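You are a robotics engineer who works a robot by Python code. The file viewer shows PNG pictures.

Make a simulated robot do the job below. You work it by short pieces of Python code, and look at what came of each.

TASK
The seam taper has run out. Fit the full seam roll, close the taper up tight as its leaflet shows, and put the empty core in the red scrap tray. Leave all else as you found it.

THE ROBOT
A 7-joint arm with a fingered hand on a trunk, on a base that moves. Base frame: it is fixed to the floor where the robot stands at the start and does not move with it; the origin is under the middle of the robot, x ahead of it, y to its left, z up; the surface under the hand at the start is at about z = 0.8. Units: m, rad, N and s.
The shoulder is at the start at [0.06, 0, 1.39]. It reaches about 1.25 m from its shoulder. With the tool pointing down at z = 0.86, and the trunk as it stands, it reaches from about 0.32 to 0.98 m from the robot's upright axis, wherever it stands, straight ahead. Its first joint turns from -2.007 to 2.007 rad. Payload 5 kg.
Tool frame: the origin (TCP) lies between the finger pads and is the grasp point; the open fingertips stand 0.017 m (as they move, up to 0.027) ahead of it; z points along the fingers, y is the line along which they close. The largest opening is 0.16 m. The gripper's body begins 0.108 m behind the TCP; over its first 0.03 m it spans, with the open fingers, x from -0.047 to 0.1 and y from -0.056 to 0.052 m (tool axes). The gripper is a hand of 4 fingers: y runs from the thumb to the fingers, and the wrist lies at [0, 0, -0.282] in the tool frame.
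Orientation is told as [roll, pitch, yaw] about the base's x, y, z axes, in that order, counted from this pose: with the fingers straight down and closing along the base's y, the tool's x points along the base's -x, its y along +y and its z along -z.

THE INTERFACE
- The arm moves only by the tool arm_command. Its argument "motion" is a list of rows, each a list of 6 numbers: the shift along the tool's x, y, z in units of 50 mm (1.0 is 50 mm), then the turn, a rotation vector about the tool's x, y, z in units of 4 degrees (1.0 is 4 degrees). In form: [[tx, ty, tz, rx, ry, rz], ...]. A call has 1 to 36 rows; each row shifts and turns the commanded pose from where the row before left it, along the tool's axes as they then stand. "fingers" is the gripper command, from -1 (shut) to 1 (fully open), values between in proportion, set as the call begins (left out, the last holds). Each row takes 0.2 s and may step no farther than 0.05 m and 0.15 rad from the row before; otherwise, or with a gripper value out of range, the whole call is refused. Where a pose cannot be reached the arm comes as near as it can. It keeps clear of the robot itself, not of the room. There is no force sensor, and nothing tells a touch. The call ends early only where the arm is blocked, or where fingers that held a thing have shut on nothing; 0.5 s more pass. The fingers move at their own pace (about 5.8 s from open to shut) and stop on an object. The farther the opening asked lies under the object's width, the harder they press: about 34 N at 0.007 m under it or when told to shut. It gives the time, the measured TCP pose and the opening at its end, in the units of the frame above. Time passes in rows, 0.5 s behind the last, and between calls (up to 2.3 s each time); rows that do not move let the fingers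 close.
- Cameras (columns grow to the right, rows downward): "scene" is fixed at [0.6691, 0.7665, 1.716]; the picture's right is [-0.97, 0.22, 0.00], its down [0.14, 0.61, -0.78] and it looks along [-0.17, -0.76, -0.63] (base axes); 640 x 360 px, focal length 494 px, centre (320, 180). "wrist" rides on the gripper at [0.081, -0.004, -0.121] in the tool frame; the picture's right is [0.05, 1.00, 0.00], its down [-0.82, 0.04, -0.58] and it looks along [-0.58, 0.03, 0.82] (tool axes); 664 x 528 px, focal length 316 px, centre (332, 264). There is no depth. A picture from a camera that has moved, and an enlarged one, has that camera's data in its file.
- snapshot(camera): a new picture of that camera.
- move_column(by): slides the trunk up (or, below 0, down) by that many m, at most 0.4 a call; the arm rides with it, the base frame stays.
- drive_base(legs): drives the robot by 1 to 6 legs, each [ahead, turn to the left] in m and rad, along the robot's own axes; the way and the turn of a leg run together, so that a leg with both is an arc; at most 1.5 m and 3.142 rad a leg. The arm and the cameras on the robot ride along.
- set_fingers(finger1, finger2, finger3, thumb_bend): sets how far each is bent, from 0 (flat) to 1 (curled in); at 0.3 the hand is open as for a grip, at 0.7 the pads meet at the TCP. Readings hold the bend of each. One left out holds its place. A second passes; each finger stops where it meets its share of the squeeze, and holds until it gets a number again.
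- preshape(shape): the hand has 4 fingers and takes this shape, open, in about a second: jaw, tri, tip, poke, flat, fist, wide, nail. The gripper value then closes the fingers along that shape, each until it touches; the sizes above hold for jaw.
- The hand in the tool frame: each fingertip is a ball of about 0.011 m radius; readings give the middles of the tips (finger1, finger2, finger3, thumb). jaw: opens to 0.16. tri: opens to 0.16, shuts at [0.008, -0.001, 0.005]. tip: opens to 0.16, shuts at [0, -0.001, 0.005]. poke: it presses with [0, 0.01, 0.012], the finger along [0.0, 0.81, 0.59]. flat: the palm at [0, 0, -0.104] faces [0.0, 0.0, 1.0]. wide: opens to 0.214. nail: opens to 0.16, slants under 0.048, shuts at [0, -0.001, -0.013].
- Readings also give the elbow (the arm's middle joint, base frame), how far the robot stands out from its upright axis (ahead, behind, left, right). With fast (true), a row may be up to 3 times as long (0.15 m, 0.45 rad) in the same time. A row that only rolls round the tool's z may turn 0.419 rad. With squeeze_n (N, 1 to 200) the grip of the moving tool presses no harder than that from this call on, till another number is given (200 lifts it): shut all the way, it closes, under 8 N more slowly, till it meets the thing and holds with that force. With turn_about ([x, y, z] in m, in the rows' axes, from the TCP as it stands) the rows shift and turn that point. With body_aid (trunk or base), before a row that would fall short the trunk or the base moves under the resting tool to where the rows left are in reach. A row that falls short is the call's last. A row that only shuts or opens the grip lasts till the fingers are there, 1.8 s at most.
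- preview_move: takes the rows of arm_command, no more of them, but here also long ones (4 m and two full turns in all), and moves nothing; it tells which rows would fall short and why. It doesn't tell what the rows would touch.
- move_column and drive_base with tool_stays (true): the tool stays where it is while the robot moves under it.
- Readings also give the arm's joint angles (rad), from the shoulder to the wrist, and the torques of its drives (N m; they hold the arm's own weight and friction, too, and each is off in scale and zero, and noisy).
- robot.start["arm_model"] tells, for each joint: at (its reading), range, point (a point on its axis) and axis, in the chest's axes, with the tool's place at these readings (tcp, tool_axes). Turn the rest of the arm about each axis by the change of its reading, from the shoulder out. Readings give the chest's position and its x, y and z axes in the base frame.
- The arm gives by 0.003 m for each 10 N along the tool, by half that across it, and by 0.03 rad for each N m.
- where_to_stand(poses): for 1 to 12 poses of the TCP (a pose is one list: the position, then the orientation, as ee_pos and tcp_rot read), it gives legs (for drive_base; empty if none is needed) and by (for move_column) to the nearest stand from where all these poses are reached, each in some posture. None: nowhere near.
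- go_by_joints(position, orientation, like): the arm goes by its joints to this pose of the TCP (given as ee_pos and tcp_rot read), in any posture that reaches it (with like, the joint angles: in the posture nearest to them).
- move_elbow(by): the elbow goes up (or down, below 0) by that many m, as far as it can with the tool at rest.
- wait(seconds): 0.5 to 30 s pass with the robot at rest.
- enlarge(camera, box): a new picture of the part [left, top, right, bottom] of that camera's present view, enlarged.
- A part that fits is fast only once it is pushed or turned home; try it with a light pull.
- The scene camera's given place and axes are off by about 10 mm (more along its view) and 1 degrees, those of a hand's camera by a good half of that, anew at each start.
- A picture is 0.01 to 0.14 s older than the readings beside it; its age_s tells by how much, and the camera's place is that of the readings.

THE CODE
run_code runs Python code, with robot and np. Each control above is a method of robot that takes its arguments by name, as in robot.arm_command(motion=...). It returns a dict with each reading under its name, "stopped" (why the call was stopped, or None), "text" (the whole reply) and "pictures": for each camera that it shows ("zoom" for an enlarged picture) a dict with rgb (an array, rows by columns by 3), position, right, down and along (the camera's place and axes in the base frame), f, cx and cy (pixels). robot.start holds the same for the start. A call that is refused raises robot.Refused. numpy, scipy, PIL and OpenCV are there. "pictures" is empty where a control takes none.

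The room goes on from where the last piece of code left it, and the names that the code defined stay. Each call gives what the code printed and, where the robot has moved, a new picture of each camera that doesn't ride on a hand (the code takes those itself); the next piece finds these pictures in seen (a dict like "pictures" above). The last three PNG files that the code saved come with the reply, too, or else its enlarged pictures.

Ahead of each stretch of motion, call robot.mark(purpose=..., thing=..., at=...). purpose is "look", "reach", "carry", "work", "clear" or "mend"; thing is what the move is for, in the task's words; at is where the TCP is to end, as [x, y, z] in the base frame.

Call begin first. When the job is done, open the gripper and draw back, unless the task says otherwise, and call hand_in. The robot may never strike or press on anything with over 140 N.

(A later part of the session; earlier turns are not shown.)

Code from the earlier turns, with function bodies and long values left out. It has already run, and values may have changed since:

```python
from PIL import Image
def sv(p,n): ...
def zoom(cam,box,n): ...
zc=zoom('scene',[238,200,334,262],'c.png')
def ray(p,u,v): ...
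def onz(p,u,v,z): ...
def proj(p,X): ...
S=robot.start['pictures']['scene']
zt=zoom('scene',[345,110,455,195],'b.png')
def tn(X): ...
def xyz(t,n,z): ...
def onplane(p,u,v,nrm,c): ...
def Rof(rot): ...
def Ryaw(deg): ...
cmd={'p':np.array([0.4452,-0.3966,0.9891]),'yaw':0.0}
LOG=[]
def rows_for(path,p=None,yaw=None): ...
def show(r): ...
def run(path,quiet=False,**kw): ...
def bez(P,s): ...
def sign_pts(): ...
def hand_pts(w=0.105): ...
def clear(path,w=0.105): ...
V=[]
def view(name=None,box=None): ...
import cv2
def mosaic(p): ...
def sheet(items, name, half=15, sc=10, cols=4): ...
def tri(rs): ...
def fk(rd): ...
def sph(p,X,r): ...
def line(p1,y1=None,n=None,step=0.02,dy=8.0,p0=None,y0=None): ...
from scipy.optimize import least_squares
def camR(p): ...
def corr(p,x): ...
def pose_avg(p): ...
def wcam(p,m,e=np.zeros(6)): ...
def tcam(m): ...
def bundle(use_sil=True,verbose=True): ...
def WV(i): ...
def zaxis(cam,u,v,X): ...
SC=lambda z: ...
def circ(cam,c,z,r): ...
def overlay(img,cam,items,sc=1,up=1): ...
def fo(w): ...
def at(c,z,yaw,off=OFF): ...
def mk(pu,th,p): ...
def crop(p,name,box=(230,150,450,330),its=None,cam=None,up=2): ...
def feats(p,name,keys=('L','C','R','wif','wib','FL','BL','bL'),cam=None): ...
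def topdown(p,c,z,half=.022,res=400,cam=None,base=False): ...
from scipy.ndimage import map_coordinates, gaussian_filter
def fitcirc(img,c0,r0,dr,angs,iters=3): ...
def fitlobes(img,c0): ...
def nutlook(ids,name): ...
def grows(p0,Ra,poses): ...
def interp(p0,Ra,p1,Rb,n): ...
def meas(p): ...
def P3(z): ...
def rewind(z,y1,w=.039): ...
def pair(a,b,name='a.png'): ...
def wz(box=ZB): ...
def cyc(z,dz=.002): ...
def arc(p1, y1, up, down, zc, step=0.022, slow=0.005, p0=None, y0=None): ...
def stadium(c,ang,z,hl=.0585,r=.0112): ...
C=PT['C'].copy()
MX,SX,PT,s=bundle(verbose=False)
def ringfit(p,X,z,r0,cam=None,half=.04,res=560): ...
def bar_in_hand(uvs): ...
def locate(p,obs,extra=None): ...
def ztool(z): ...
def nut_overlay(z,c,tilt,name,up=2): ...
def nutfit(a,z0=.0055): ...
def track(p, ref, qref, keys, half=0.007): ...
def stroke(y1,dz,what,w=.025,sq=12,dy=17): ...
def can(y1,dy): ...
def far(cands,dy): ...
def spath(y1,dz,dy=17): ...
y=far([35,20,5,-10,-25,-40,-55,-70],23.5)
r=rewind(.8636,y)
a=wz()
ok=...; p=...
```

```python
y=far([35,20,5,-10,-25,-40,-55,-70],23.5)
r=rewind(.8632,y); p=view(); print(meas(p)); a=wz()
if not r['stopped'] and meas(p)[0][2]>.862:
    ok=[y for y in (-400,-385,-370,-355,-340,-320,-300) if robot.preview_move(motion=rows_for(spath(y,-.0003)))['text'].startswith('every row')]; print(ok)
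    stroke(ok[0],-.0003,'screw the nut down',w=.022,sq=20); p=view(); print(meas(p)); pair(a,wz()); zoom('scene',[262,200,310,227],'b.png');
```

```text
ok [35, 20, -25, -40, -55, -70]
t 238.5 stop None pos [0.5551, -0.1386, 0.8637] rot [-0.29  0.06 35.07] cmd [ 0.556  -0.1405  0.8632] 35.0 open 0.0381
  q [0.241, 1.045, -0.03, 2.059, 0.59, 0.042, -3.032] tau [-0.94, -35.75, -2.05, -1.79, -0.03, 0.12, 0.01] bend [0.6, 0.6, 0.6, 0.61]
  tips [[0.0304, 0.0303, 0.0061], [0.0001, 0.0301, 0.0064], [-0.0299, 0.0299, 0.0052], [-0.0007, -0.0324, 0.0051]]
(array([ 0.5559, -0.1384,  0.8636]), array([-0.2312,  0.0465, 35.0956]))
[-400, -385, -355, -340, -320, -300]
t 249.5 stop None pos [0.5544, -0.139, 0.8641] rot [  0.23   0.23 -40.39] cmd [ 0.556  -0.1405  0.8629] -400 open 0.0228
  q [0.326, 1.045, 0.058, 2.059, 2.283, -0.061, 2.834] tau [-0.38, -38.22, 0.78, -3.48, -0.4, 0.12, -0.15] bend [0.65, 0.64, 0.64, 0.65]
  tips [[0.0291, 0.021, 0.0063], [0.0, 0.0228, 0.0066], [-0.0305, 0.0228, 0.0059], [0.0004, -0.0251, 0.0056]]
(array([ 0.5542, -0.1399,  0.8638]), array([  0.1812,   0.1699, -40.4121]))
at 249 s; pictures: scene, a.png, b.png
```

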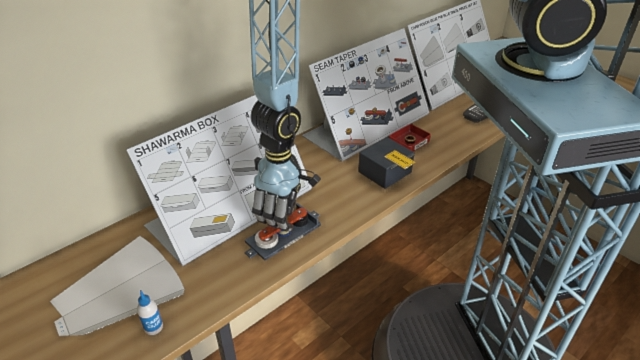

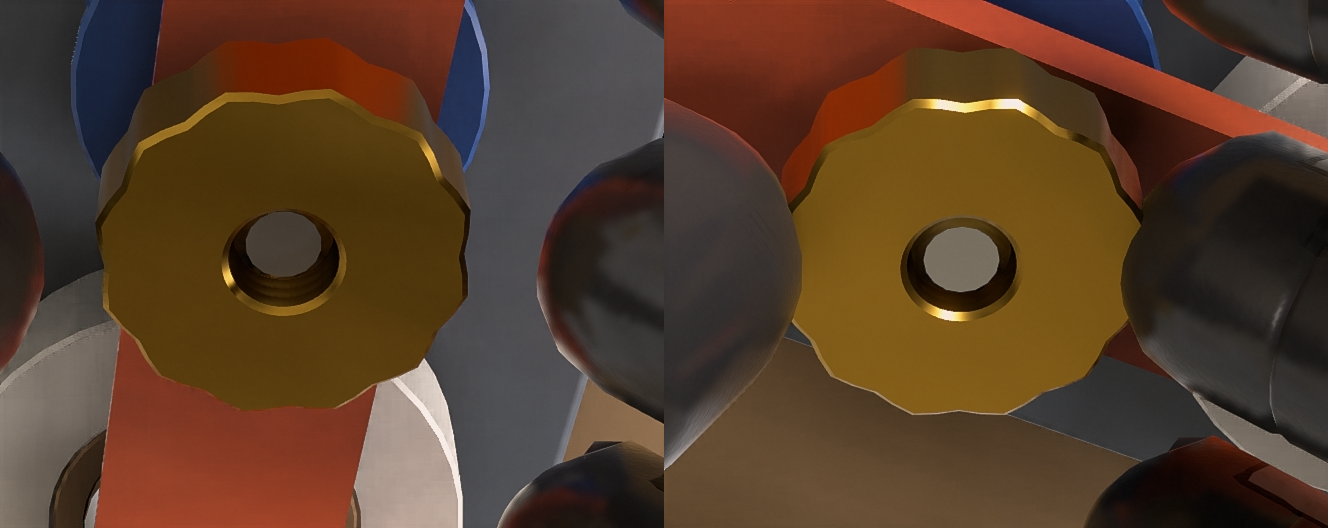

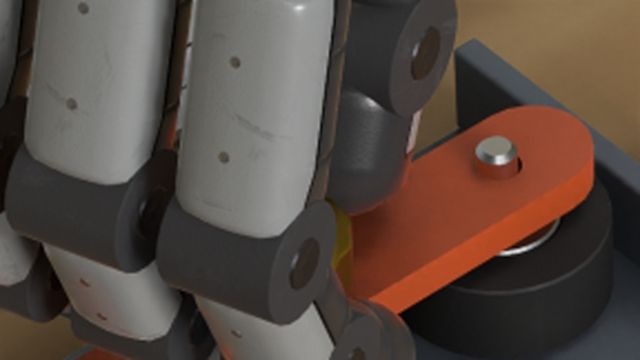

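```python
r=rewind(.8624,-100); p=view(); print(meas(p)); a=wz()
def phase(p):
    im=topdown(p,C,.8567); g=cv2.cvtColor(im,cv2.COLOR_RGB2HSV)[...,1].astype(np.float32)
    k=np.zeros((71,71),np.float32); cv2.circle(k,(35,35),26,1,-1); m=cv2.filter2D(g,-1,k/k.sum())[150:250,150:250]; yy,xx=np.unravel_index(m.argmin(),m.shape)
    cs,rs_=fitcirc(im,(150+xx,150+yy),27,5,np.linspace(0,6.28,60),4); c,ph=fitlobes(im,cs+[0,5])
    return round(float(ph),1), round(float((ph-meas(p)[1][2])%30),1)
print('first',phase(V[5]),'now',phase(p))
if not r['stopped'] and meas(p)[0][2]>.8615:
    mk('work','screw the nut tight',cmd['p'])
    run([(cmd['p'],-100.)]*4+line(cmd['p'],-230,dy=13),fingers=fo(.020),squeeze_n=28); p=view(); print(meas(p),phase(p)); pair(a,wz()); zoom('scene',[262,200,310,227],'b.png');
```

```text
t 254.7 stop None pos [0.5543, -0.1401, 0.8624] rot [  0.11  -0.11 -99.92] cmd [ 0.556  -0.1405  0.8624] -100.0 open 0.0387
  q [0.627, 1.108, 0.389, 2.059, 1.583, -0.347, -1.861] tau [-0.84, -34.7, 5.34, -0.53, -0.13, 0.0, 0.23] bend [0.6, 0.6, 0.6, 0.6]
  tips [[0.0293, 0.0304, 0.005], [0.0001, 0.0298, 0.0066], [-0.0297, 0.0294, 0.0055], [-0.0001, -0.0333, 0.0037]]
(array([ 0.555 , -0.1403,  0.8622]), array([  0.1407,  -0.1018, -99.8772]))
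first (0.8, 15.9) now (12.7, 22.5)
t 258.6 stop None pos [0.5557, -0.1392, 0.8618] rot [  0.17  -0.11 129.66] cmd [ 0.556  -0.1405  0.8624] -230.0 open 0.021
  q [0.567, 1.089, 0.328, 2.058, 1.635, -0.29, 0.398] tau [-0.67, -34.27, 2.1, 0.25, -0.26, -0.96, -0.26] bend [0.67, 0.63, 0.67, 0.65]
  tips [[0.0306, 0.0182, 0.0046], [0.0004, 0.0237, 0.0077], [-0.0304, 0.0164, 0.0044], [0.0002, -0.0239, 0.0041]]
(array([ 0.5553, -0.1385,  0.8622]), array([  0.102 ,  -0.0646, 129.6599])) (8.3, 28.6)
at 259 s; pictures: scene, a.png, b.png
```

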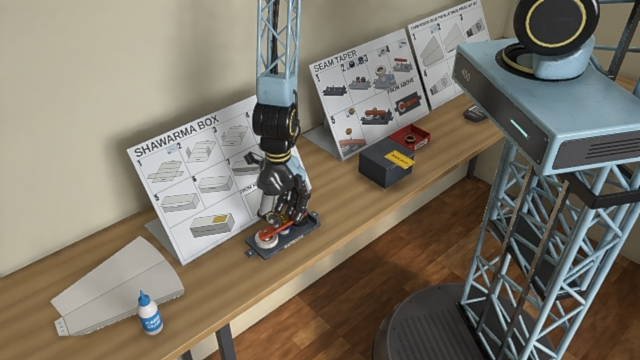

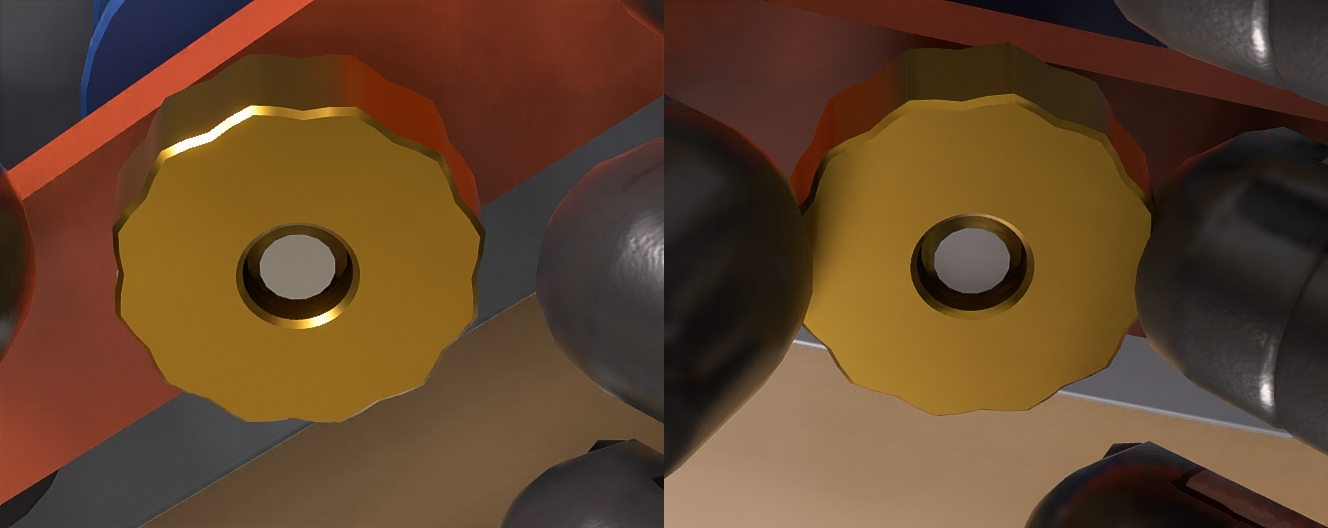

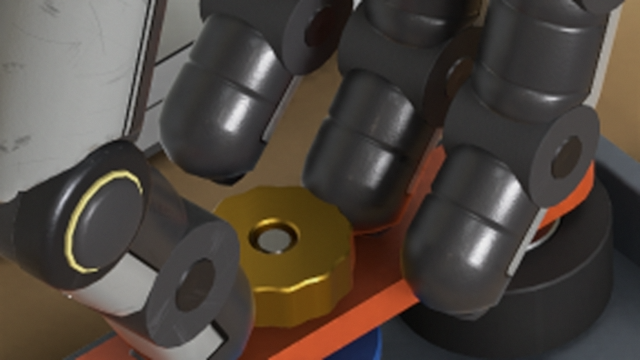

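```python
ph0=phase(V[-1])
for k in range(5):
    r=run(line(cmd['p'],cmd['yaw']-20,n=3),quiet=True); p=view(); ph=phase(p); d=(ph[1]-ph0[1]+4)%30-4
    print(cmd['yaw'],meas(p),ph,'nut turned',round(d,1),'tau',r['joint torques'][4:],'q7',r['joint angles'][6],r['opening']); ph0=ph
    if r['stopped'] or d<14 or abs(r['joint torques'][6])>.6: break
sv(wz(),'a.png'); zoom('scene',[262,200,310,227],'b.png');
```

```text
-250.0 (array([ 0.5558, -0.1396,  0.8622]), array([  0.0618,  -0.1703, 109.9486])) (1.2, 11.3) nut turned 12.7 tau [-0.29, -0.67, -0.13] q7 0.726 0.021
at 260 s; pictures: scene, a.png, b.png
```

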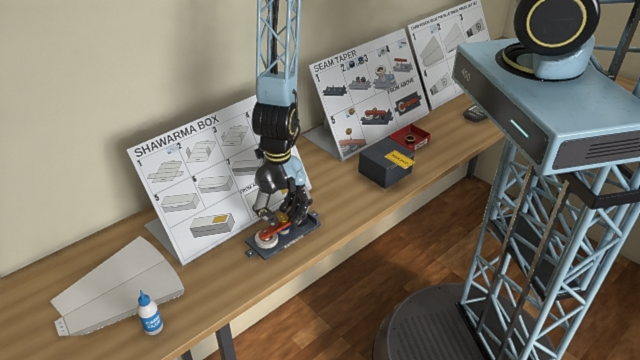

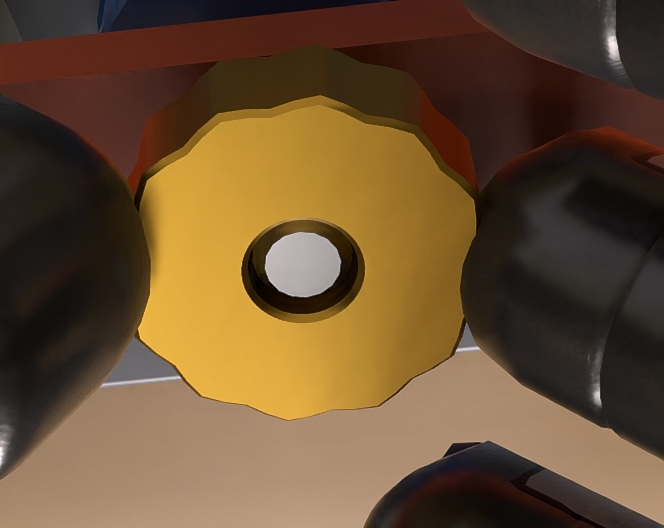

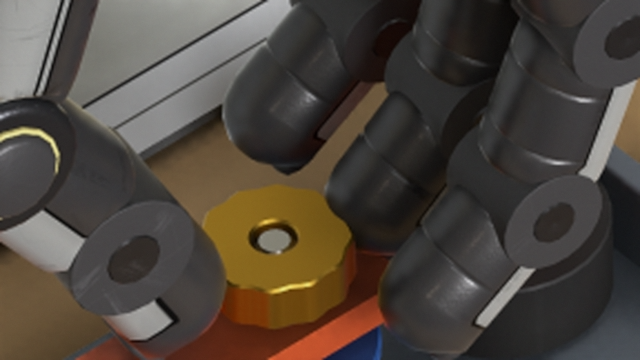

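```python
def step(d=20,n=3,**kw):
    ph0=phase(V[-1]); r=run(line(cmd['p'],cmd['yaw']-d,n=n),quiet=True,**kw); p=view(); ph=phase(p); dd=(ph[1]-ph0[1]+4)%30-4
    print(cmd['yaw'],meas(p),ph,'nut turned',round(dd,1),'tau',r['joint torques'][4:],'q7',r['joint angles'][6],r['opening'],r['fingertips'][1],r['fingertips'][3]); return r,dd
r,d=step(); sv(wz(),'a.png'); zoom('scene',[262,200,310,227],'b.png');
```

```text
-270.0 (array([ 0.556 , -0.1396,  0.8623]), array([ 0.1056, -0.1695, 89.7048])) (-2.6, 27.7) nut turned 16.4 tau [-0.17, -0.55, -0.16] q7 1.068 0.0209 [-0.0003, 0.0236, 0.007] [-0.0003, -0.023, 0.0038]
at 261 s; pictures: scene, a.png, b.png
```

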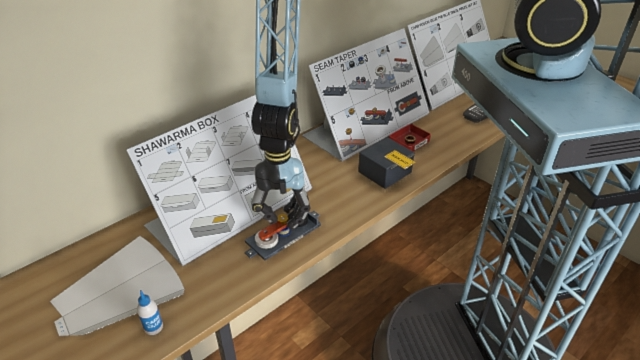

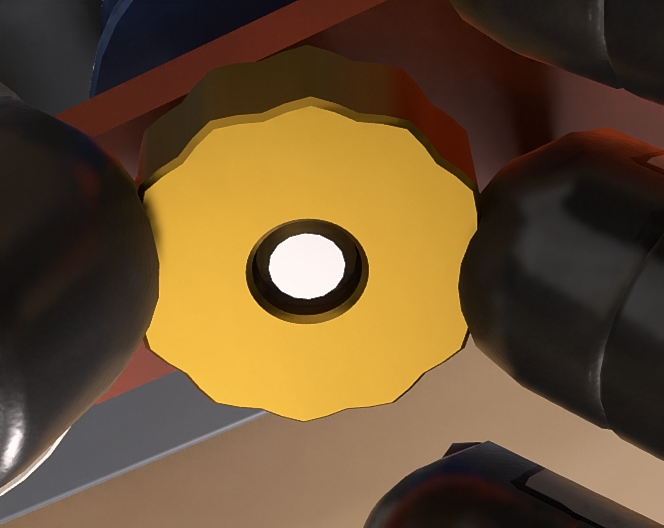

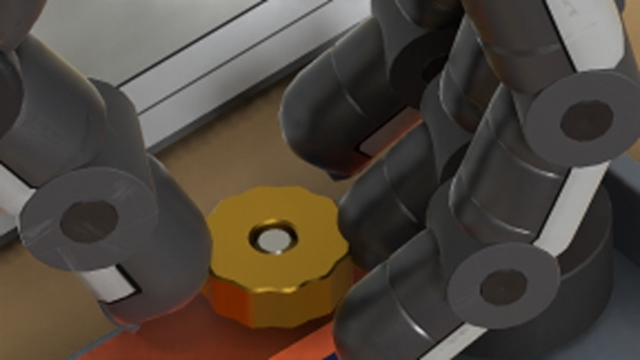

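```python
for k in range(5):
    r,d=step(22)
    if r['stopped'] or d<9 or r['joint torques'][6]>.3: break
sv(wz(),'a.png'); zoom('scene',[262,200,310,227],'b.png'); nutlook([5,len(V)-2,len(V)-1],'c.png')
```

```text
-292.0 (array([ 0.5553, -0.1384,  0.8631]), array([-0.0591, -0.0751, 68.0944])) (-12.4, 9.5) nut turned 11.8 tau [-0.13, -0.19, -0.11] q7 1.454 0.021 [-0.0003, 0.0236, 0.007] [-0.0003, -0.0243, 0.0036]
-314.0 (array([ 0.5554, -0.1398,  0.8626]), array([-0.0897, -0.1662, 45.9069])) (8.9, 23.0) nut turned 13.5 tau [-0.26, -0.35, -0.01] q7 1.808 0.0214 [0.0, 0.0237, 0.0072] [-0.0003, -0.0243, 0.0036]
-336.0 (array([ 0.5575, -0.139 ,  0.8634]), array([ 0.2521, -0.1915, 23.7066])) (-11.9, 24.4) nut turned 1.4 tau [-0.11, -0.91, -0.01] q7 2.087 0.0217 [-0.0002, 0.0234, 0.0069] [-0.0003, -0.0243, 0.0036]
5 0.0 [200.3971 192.5218] 27.4 (array([201.8048, 198.7579, 126.6156]), np.float64(0.7720805025162832))
75 31.0 [200.3436 192.9562] 33.5 (array([200.4708, 195.2996, 123.6457]), np.float64(9.798708532807487))
76 9.0 [203.2142 185.5901] 27.4 (array([203.9058, 190.4144, 126.1765]), np.float64(-11.916003877097596))
at 264 s; pictures: scene, a.png, b.png, c.png
```

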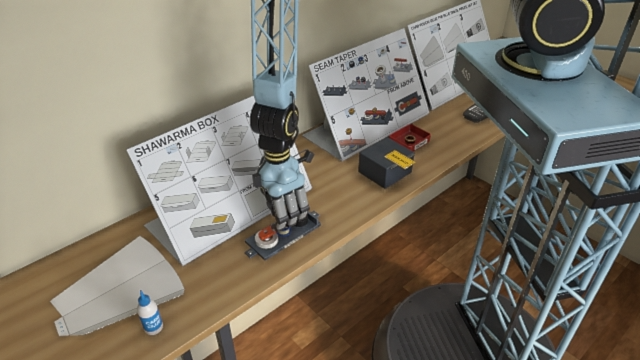

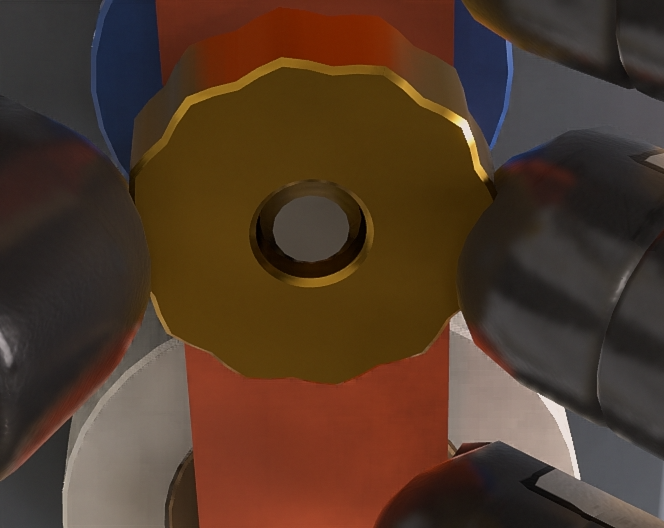

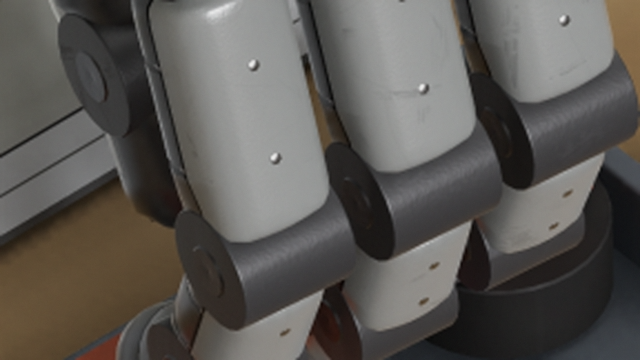

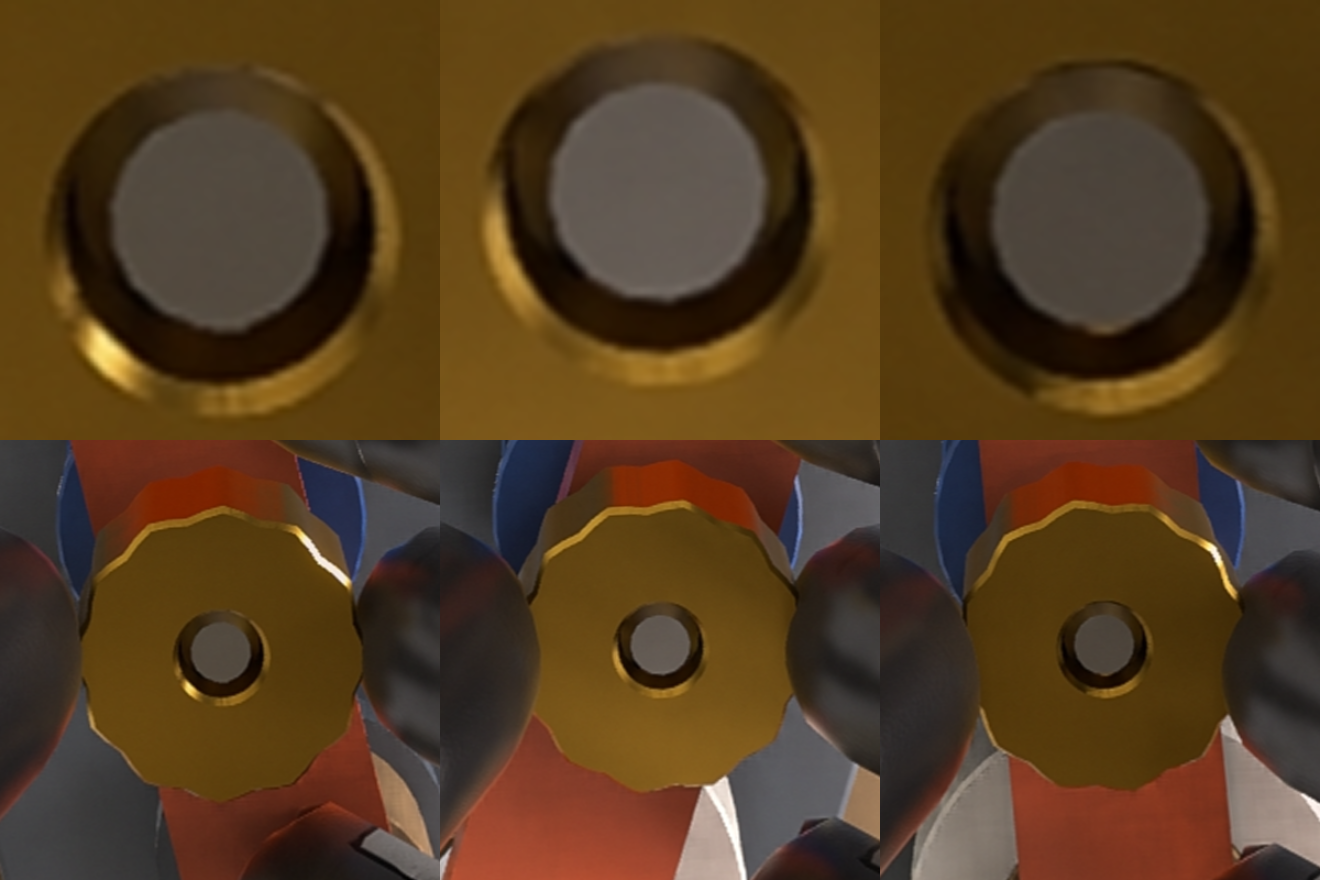

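```python
XY=np.array([.5553,-.1402])
mk('reach','nut of the seam taper, lower hold',P3(.858))
r=robot.set_fingers(finger1=.47,finger3=.47,finger2=.6,thumb_bend=.6); print(r['fingertips'],r['stopped'])
run(line(P3(.858),-310,n=4),squeeze_n=28); p=view(); print(meas(p),phase(p)); a=wz(); sv(a,'a.png'); zoom('scene',[250,195,330,240],'b.png')
q=wcam(p,MX); X,rr=ringfit(p,C,.8557,.003); print(q['R'].T@(X-q['t']),rr)
```

```text
[[0.0304, 0.0541, 0.0069], [0.0006, 0.0309, 0.0056], [-0.0297, 0.053, 0.0066], [-0.0002, -0.0324, 0.004]] None
t 266.4 stop None pos [0.5537, -0.138, 0.8575] rot [-0.29  0.06 49.96] cmd [ 0.5553 -0.1402  0.858 ] -310.0 open 0.0792
  q [0.424, 1.066, 0.169, 2.058, 1.696, -0.152, 1.796] tau [-2.0, -37.49, 1.79, -2.04, -0.27, -0.09, 0.09] bend [0.47, 0.6, 0.47, 0.6]
  tips [[0.0301, 0.0559, 0.0059], [0.0006, 0.0309, 0.0056], [-0.0305, 0.0561, 0.0077], [-0.0002, -0.0324, 0.004]]
(array([ 0.5542, -0.138 ,  0.8585]), array([-0.2497,  0.0827, 50.0113])) (14.0, 24.0)
[-0.0002 -0.0011  0.0026] 0.0030364377463165935
at 266 s; pictures: scene, a.png, b.png
```

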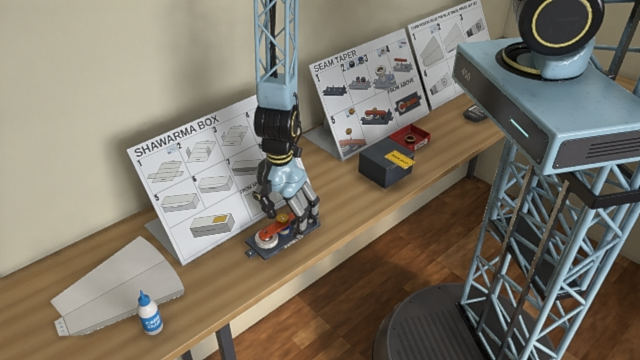

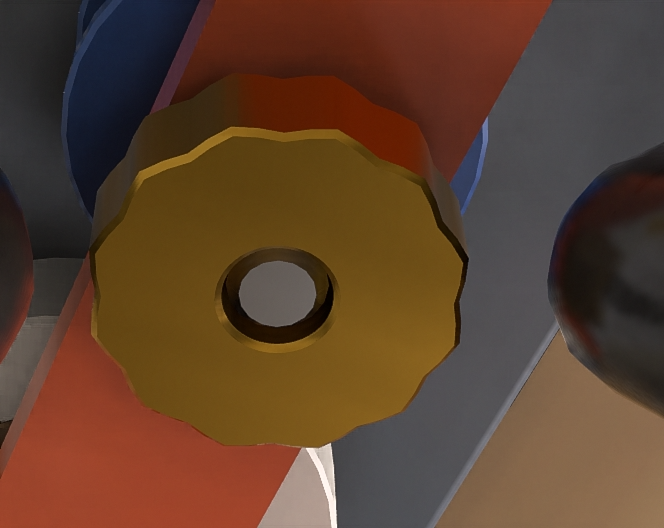

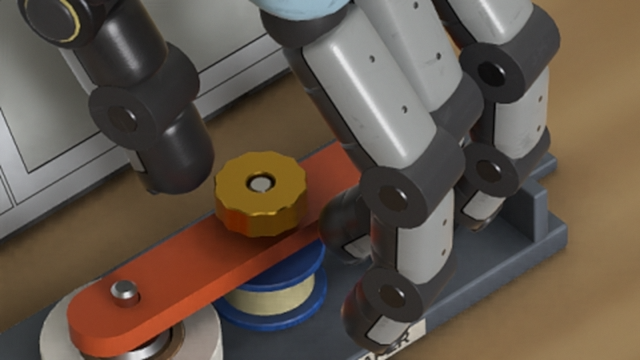

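```python
mk('work','screw the nut tight',cmd['p'])
r=robot.set_fingers(finger2=.67,thumb_bend=.67); print(r['fingertips'],r['bend'],r['joint torques'],r['stopped'])
for k in range(3):
    r,d=step(13,n=3)
    if r['stopped'] or d<4 or r['joint torques'][6]>.35: break
pair(a,wz()); zoom('scene',[250,195,330,240],'b.png');
```

```text
[[0.0301, 0.0559, 0.0059], [0.0002, 0.0247, 0.0094], [-0.0305, 0.0561, 0.0077], [-0.0011, -0.0201, 0.0057]] [0.47, 0.62, 0.47, 0.68] [-2.28, -30.86, 4.08, 6.79, 0.24, 0.19, 0.28] None
-323.0 (array([ 0.5562, -0.1416,  0.8588]), array([-0.0343, -0.0011, 37.2617])) (10.5, 3.3) nut turned 9.3 tau [0.4, 0.21, 0.49] q7 1.934 0.0679 [-0.0003, 0.0251, 0.0084] [-0.0012, -0.0211, 0.0053]
at 269 s; pictures: scene, a.png, b.png
```

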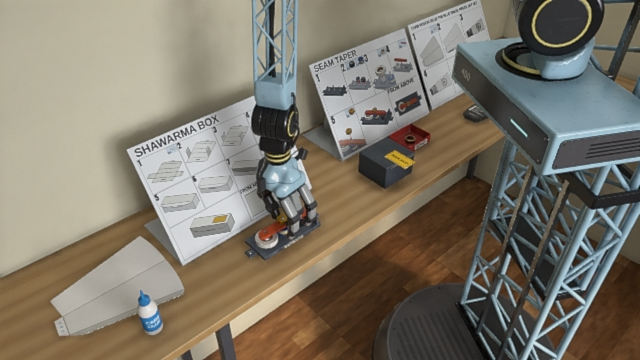

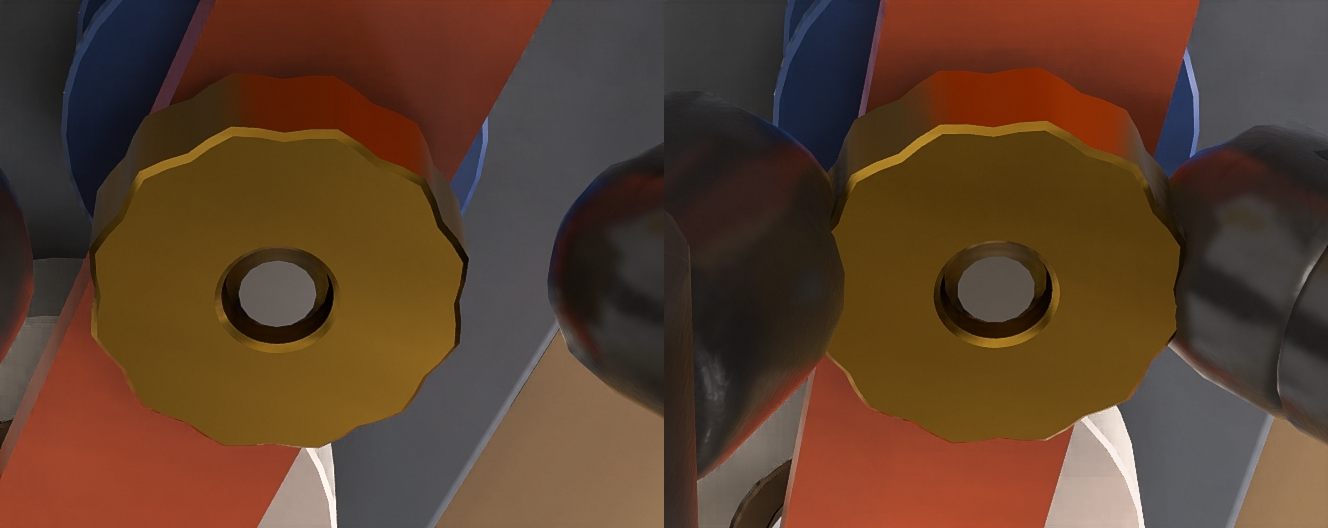

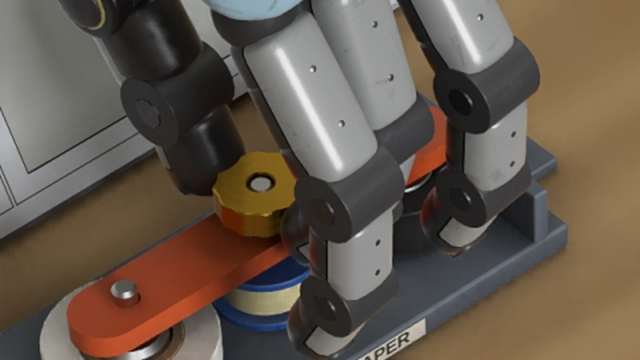

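```python
def prof(i):
    im=topdown(V[i],C,.8567,half=.011,res=800); g=cv2.cvtColor(im,cv2.COLOR_RGB2HSV)[...,1].astype(np.float32)
    k=np.zeros((231,231),np.float32); cv2.circle(k,(115,115),108,1,-1); m=cv2.filter2D(g,-1,k/k.sum())[250:550,250:550]; yy,xx=np.unravel_index(m.argmin(),m.shape)
    cs,rs_=fitcirc(cv2.GaussianBlur(im,(0,0),2),(250+xx,250+yy),109,7,np.linspace(0,6.28,90),3)
    return cv2.getRectSubPix(im,(440,440),tuple(map(float,cs)))
ids=[4,len(V)-2,5,len(V)-1,8]
ims=[prof(i) for i in ids]
strip=np.hstack([im[:,180:260] for im in ims]); Image.fromarray(np.clip((strip/255.)**.6*255,0,255).astype(np.uint8)).resize((1000,1100),Image.BICUBIC).save('a.png')
print([round(l[1]['joint torques'][6],2) for l in LOG[-14:]])
```

```text
[-0.29, -0.01, -0.1, 0.01, -0.15, 0.23, -0.26, -0.13, -0.16, -0.11, -0.01, -0.01, 0.09, 0.49]
at 269 s; pictures: a.png
```

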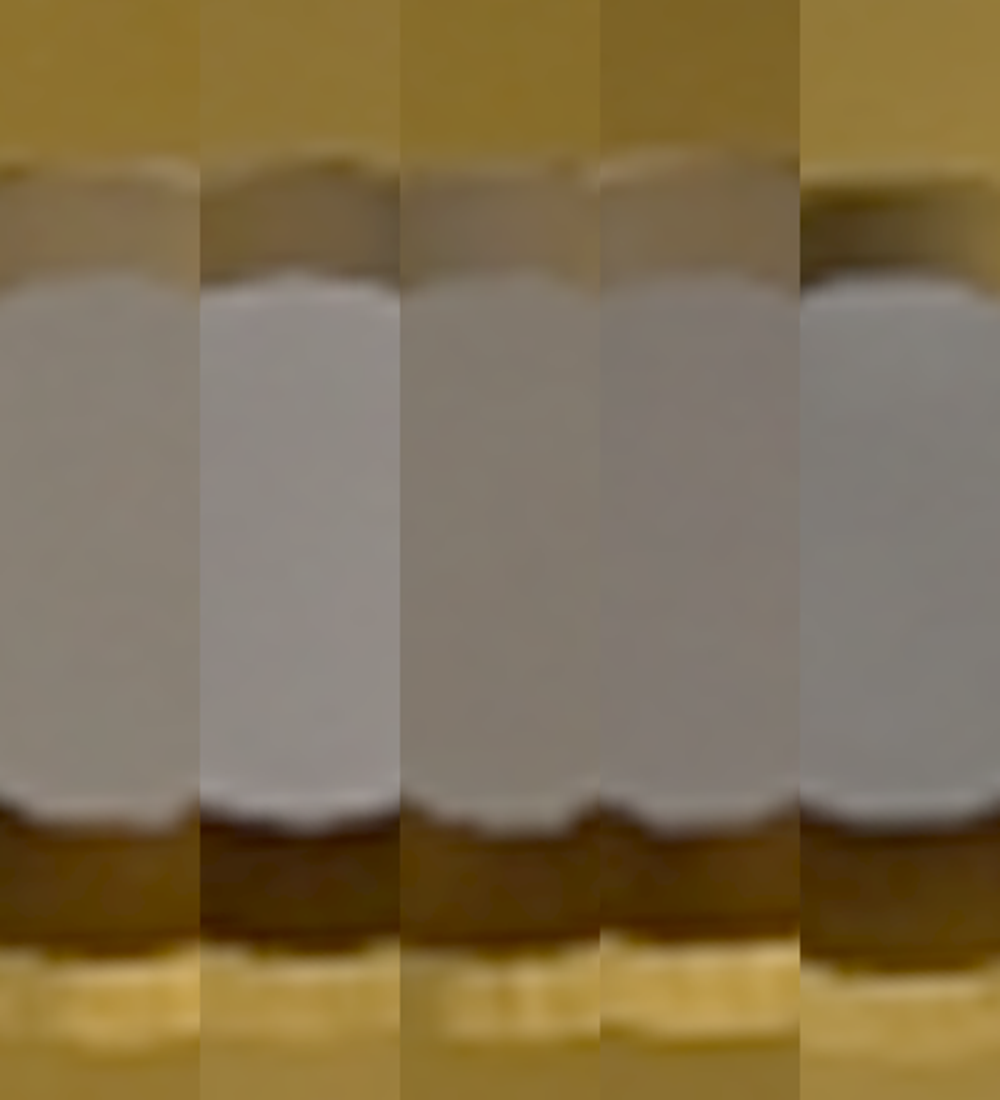

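```python
r,d=step(10,n=3); sv(wz(),'a.png')
```

```text
-333.0 (array([ 0.5563, -0.142 ,  0.8591]), array([-0.2952, -0.2207, 27.3911])) (8.3, 10.9) nut turned 7.6 tau [0.49, 0.63, 0.07] q7 2.084 0.0679 [-0.0003, 0.0251, 0.0084] [-0.0012, -0.0211, 0.0053]
at 270 s; pictures: scene, a.png
```

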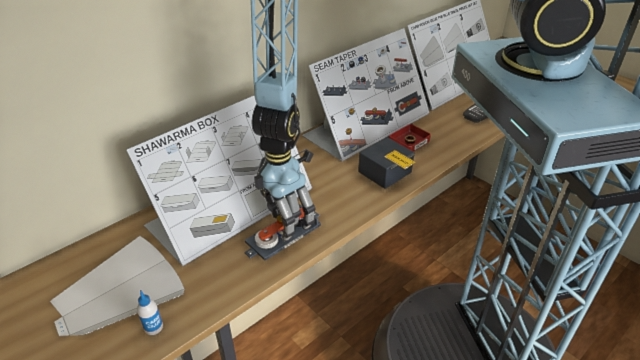

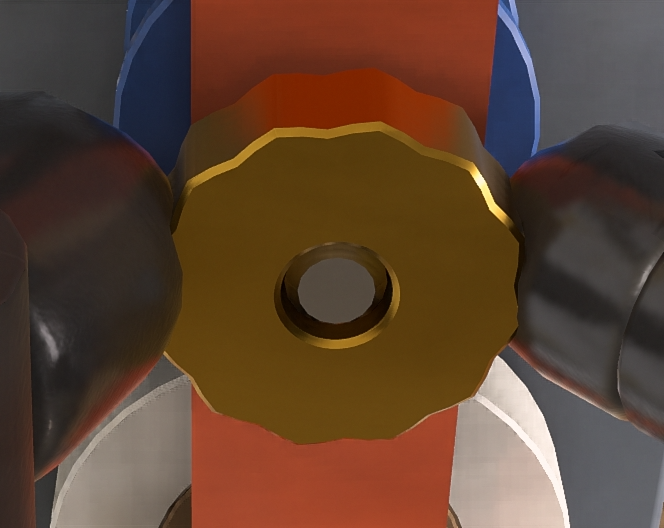

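```python
for k in range(2):
    r,d=step(11,n=3)
    if r['stopped'] or d<3: break
sv(wz(),'a.png'); zoom('scene',[250,195,330,240],'b.png');
```

```text
-344.0 (array([ 0.5588, -0.1418,  0.8591]), array([-0.2224, -0.2127, 16.4698])) (-0.3, 13.2) nut turned 2.3 tau [0.31, -0.09, 0.08] q7 2.197 0.0676 [-0.0001, 0.0259, 0.0083] [-0.0001, -0.0204, 0.0056]
at 270 s; pictures: scene, a.png, b.png
```

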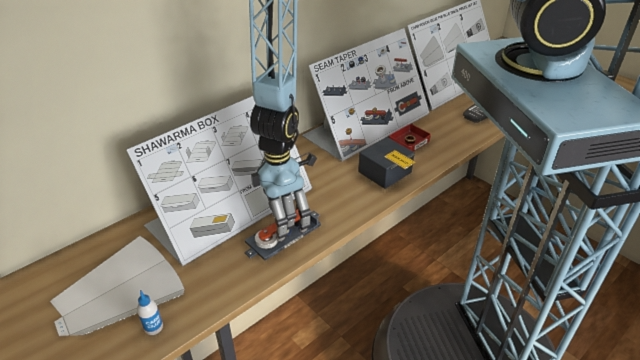

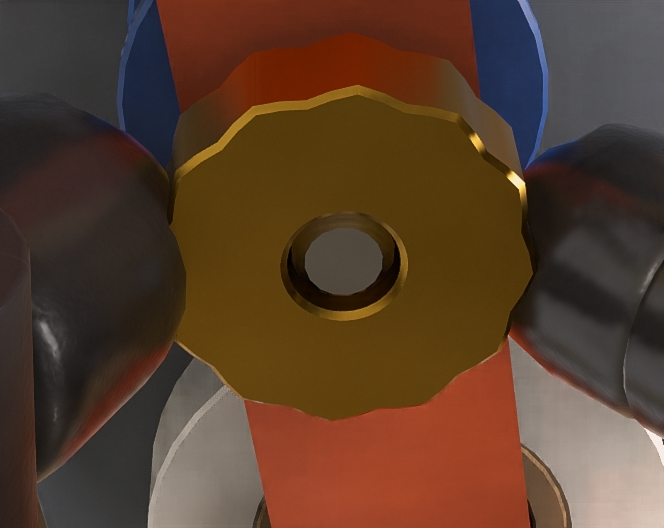

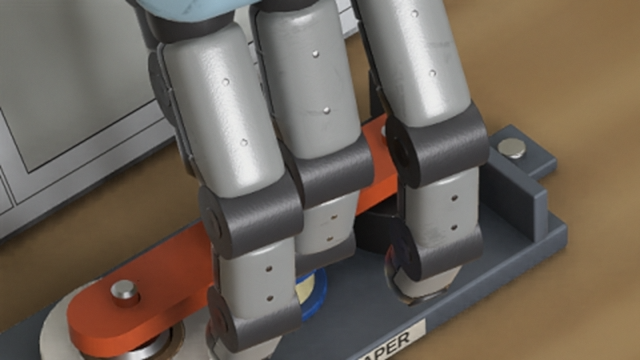

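```python
mk('clear','nut of the seam taper',cmd['p']+[0,0,.1])
run([(cmd['p'],cmd['yaw'])]*2,fingers=fo(.085)); p=view(); print(meas(p),phase(p),phase(V[4]))
def reg(i,j):
    A=prof(i); B=prof(j); yy,xx=np.mgrid[:440,:440]; out=[]
    def e(im):
        g=gaussian_filter(np.log(im.astype(float)+12),(3,3,0)); return np.sqrt((np.gradient(g,axis=0)**2+np.gradient(g,axis=1)**2).sum(2))
    ea,eb=e(A),e(B)
    for c,r0,r1 in [((219.5,219.5),95,122),((221,238),145,195)]:
        rr=np.hypot(xx-c[0],yy-c[1]); m=(rr>r0)&(rr<r1)
        f=least_squares(lambda v:map_coordinates(eb,[yy[m]+v[1],xx[m]+v[0]],order=1)*v[2]-ea[m],[.3,.3,1],diff_step=.01); out.append(f.x[:2])
    return (out[1]-out[0]), (out[1]-out[0])[1]/36.4/.6
for j in (5,6,8,len(V)-5,len(V)-1): print(j,reg(4,j))
Image.fromarray(np.hstack([prof(4),prof(len(V)-1)])).save('a.png'); sv(wz(),'b.png')
```

```text
t 274.9 stop None pos [0.5542, -0.1397, 0.8578] rot [-0.11 -0.06 16.04] cmd [ 0.5553 -0.1402  0.858 ] -344.0 open 0.0859
  q [0.351, 1.059, 0.087, 2.054, 1.911, -0.082, 2.21] tau [-0.55, -36.43, 1.3, -3.26, -0.15, -0.17, -0.07] bend [0.48, 0.49, 0.48, 0.49]
  tips [[0.0303, 0.0543, 0.0058], [0.0001, 0.0538, 0.0056], [-0.03, 0.0539, 0.0058], [-0.0004, -0.0555, 0.004]]
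(array([ 0.5543, -0.1396,  0.8581]), array([-0.1382, -0.0546, 16.0214])) (-1.0, 12.9) (0.5, 15.6)
5 (array([-0.499 , -0.4248]), np.float64(-0.019451684180921955))
6 (array([1.6516, 1.3468]), np.float64(0.061668891135870874))
8 (array([0.408 , 5.4534]), np.float64(0.24969632722056362))
77 (array([-0.5653, -0.9515]), np.float64(-0.04356567007009585))
81 (array([-0.3286, -0.3965]), np.float64(-0.018156767058294814))
at 275 s; pictures: scene, a.png, b.png
```

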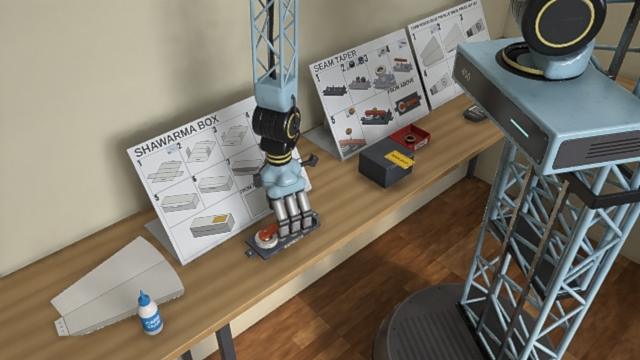

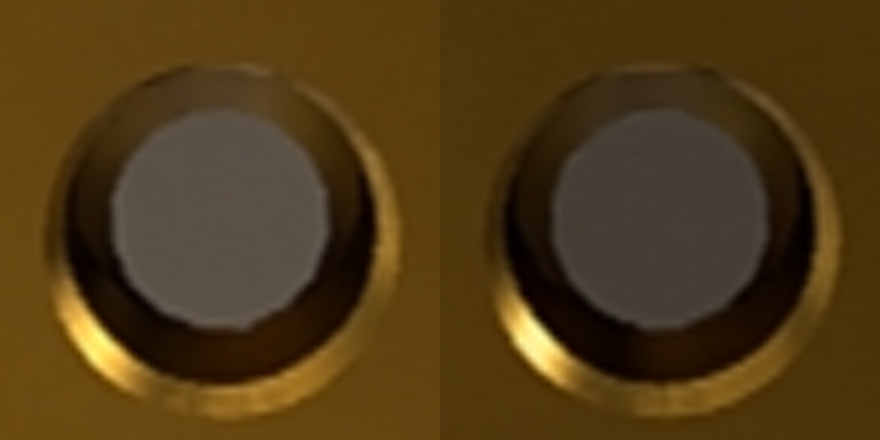

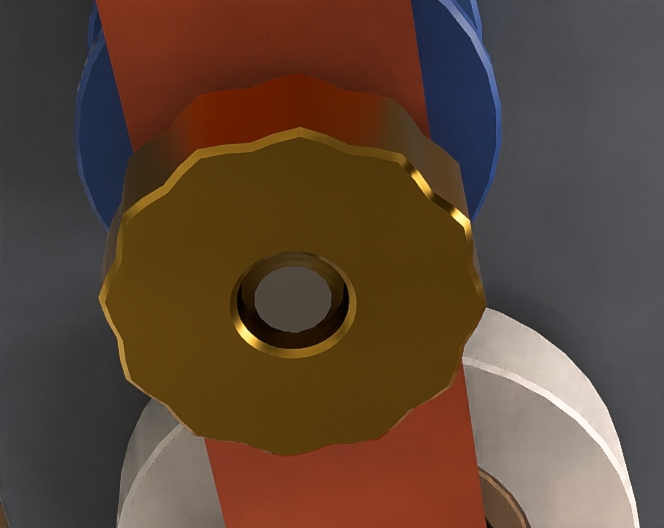

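```python
def reg2(i):
    A=prof(i); g=gaussian_filter(np.log(A.astype(float)+12),(2,2,0))
    # lower inner edge of the ring (dark to bright), against the stud's centre
    pts=[]
    for a in np.radians(np.arange(55,126,2.)):
        rs=np.arange(130,158,.1); x=221+rs*np.cos(a); y=238+rs*np.sin(a); d=np.gradient(map_coordinates(g[...,1],[y,x],order=3,prefilter=False)); j=d.argmax(); pts.append(rs[j]*1.)
    q=wcam(V[i],MX); v=C-q['position']; tn_=np.hypot(v[0],v[1])/-v[2]
    return np.median(pts),tn_
base=reg2(4)
for j in [4,5,6,7,8]+list(range(70,len(V))):
    try:
        m,t_=reg2(j); print(j,V[j]['cmd'][1],phase(V[j]),round((m-base[0])/36.4/.6,3),round(t_,3),np.round(reg(4,j)[1],3))
    except Exception as ex: print(j,ex)
```

```text
4 -345.0 (0.5, 15.6) 0.0 0.619 0.0
5 -345.0 (0.8, 15.9) -0.034 0.608 -0.019
6 -297.0 (-1.3, 25.6) 0.19 0.605 0.062
7 -225.0 (-7.3, 7.8) 0.167 0.595 0.185
8 -210.0 (-5.7, 24.1) 0.282 0.601 0.25
70 -100.0 (12.7, 22.5) 0.449 0.601 0.454
71 -230.0 (8.3, 28.6) -0.002 0.608 -0.05
72 -250.0 (1.2, 11.3) -0.05 0.615 -0.155
73 -270.0 (-2.6, 27.7) -0.098 0.614 -0.284
74 -292.0 (-12.4, 9.5) -0.112 0.599 -0.291
75 -314.0 (8.9, 23.0) -0.222 0.61 -0.174
76 -336.0 (-11.9, 24.4) -0.211 0.592 -0.213
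77 -310.0 (14.0, 24.0) -0.062 0.62 -0.044
78 -323.0 (10.5, 3.3) -0.201 0.629 -0.192
79 -333.0 (8.3, 10.9) -0.195 0.629 -0.141
80 -344.0 (-0.3, 13.2) -0.215 0.609 -0.188
81 -344.0 (-1.0, 12.9) -0.066 0.633 -0.018
at 275 s; pictures: none, as the robot has not moved
```

```python
g=xyz(.39,.34,1.02)
mk('clear','seam taper',g)
Pc=[cmd['p'],cmd['p']+[0,0,.04],cmd['p']+[0,0,.13],g]
run([(bez(Pc,(i+1)/10),cmd['yaw']) for i in range(10)],fingers=1); p=view('a.png')
z1=zoom('scene',[238,200,334,262],'b.png'); z2=zoom('scene',[345,110,455,195],'c.png')
Image.fromarray(np.vstack([np.hstack([zc['rgb'],z1['rgb']]),np.hstack([zt['rgb'],z2['rgb']])])).save('b.png')
S2=robot.snapshot(camera='scene')['pictures']['scene']; Image.fromarray(np.hstack([S['rgb'],S2['rgb']])).save('c.png')
```

```text
t 277.4 stop None pos [0.5015, -0.1031, 1.0195] rot [-0.29 -0.11 15.99] cmd [ 0.5069 -0.1039  1.02  ] -344.0 open 0.1593
  q [0.548, 0.716, 0.36, 2.325, 2.059, -0.269, 2.082] tau [-2.65, -29.95, 3.22, -4.29, -0.19, -0.06, -0.11] bend [0.3, 0.3, 0.3, 0.3]
  tips [[0.0302, 0.0893, 0.0052], [0.0007, 0.0905, 0.0062], [-0.03, 0.0903, 0.0058], [0.0002, -0.0935, 0.004]]
at 277 s; pictures: scene, a.png, b.png, c.png
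```

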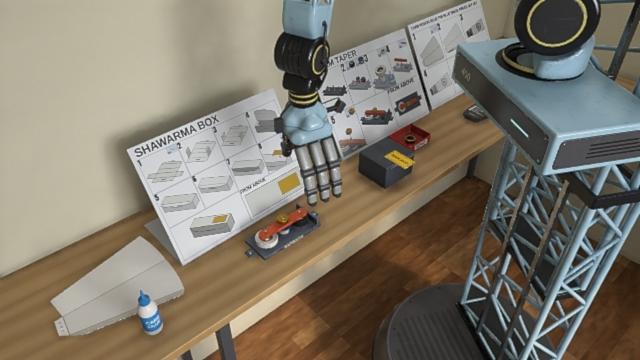

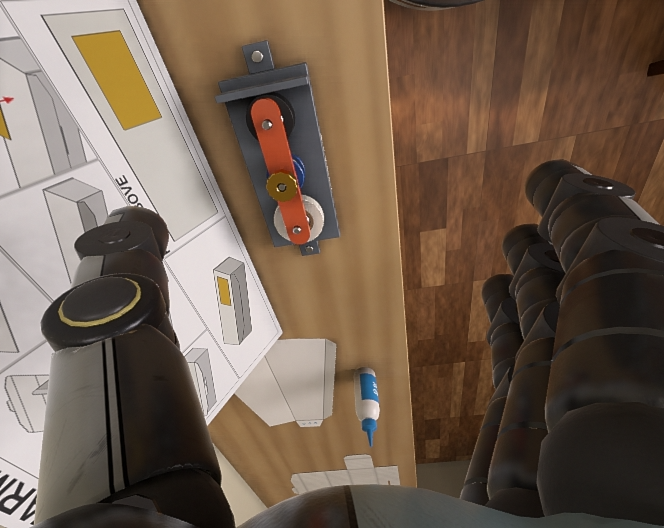

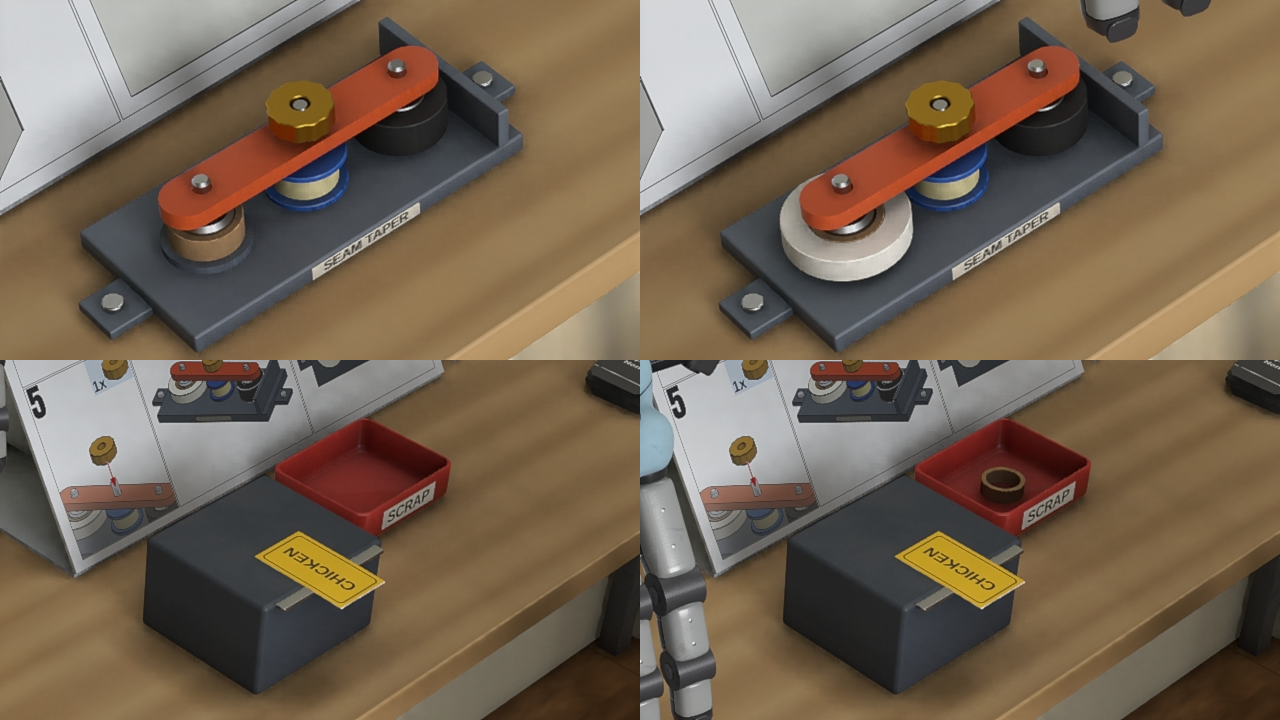

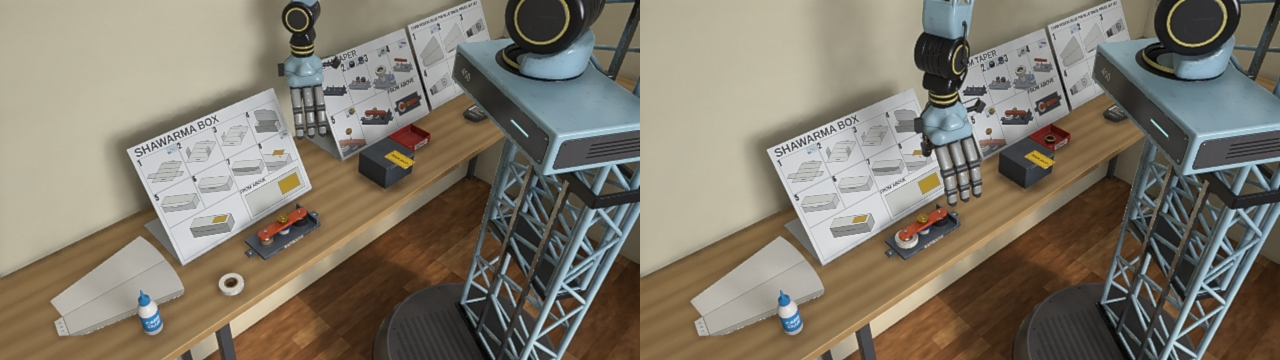

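Request:
hand_in()

```text
Handed in.
```

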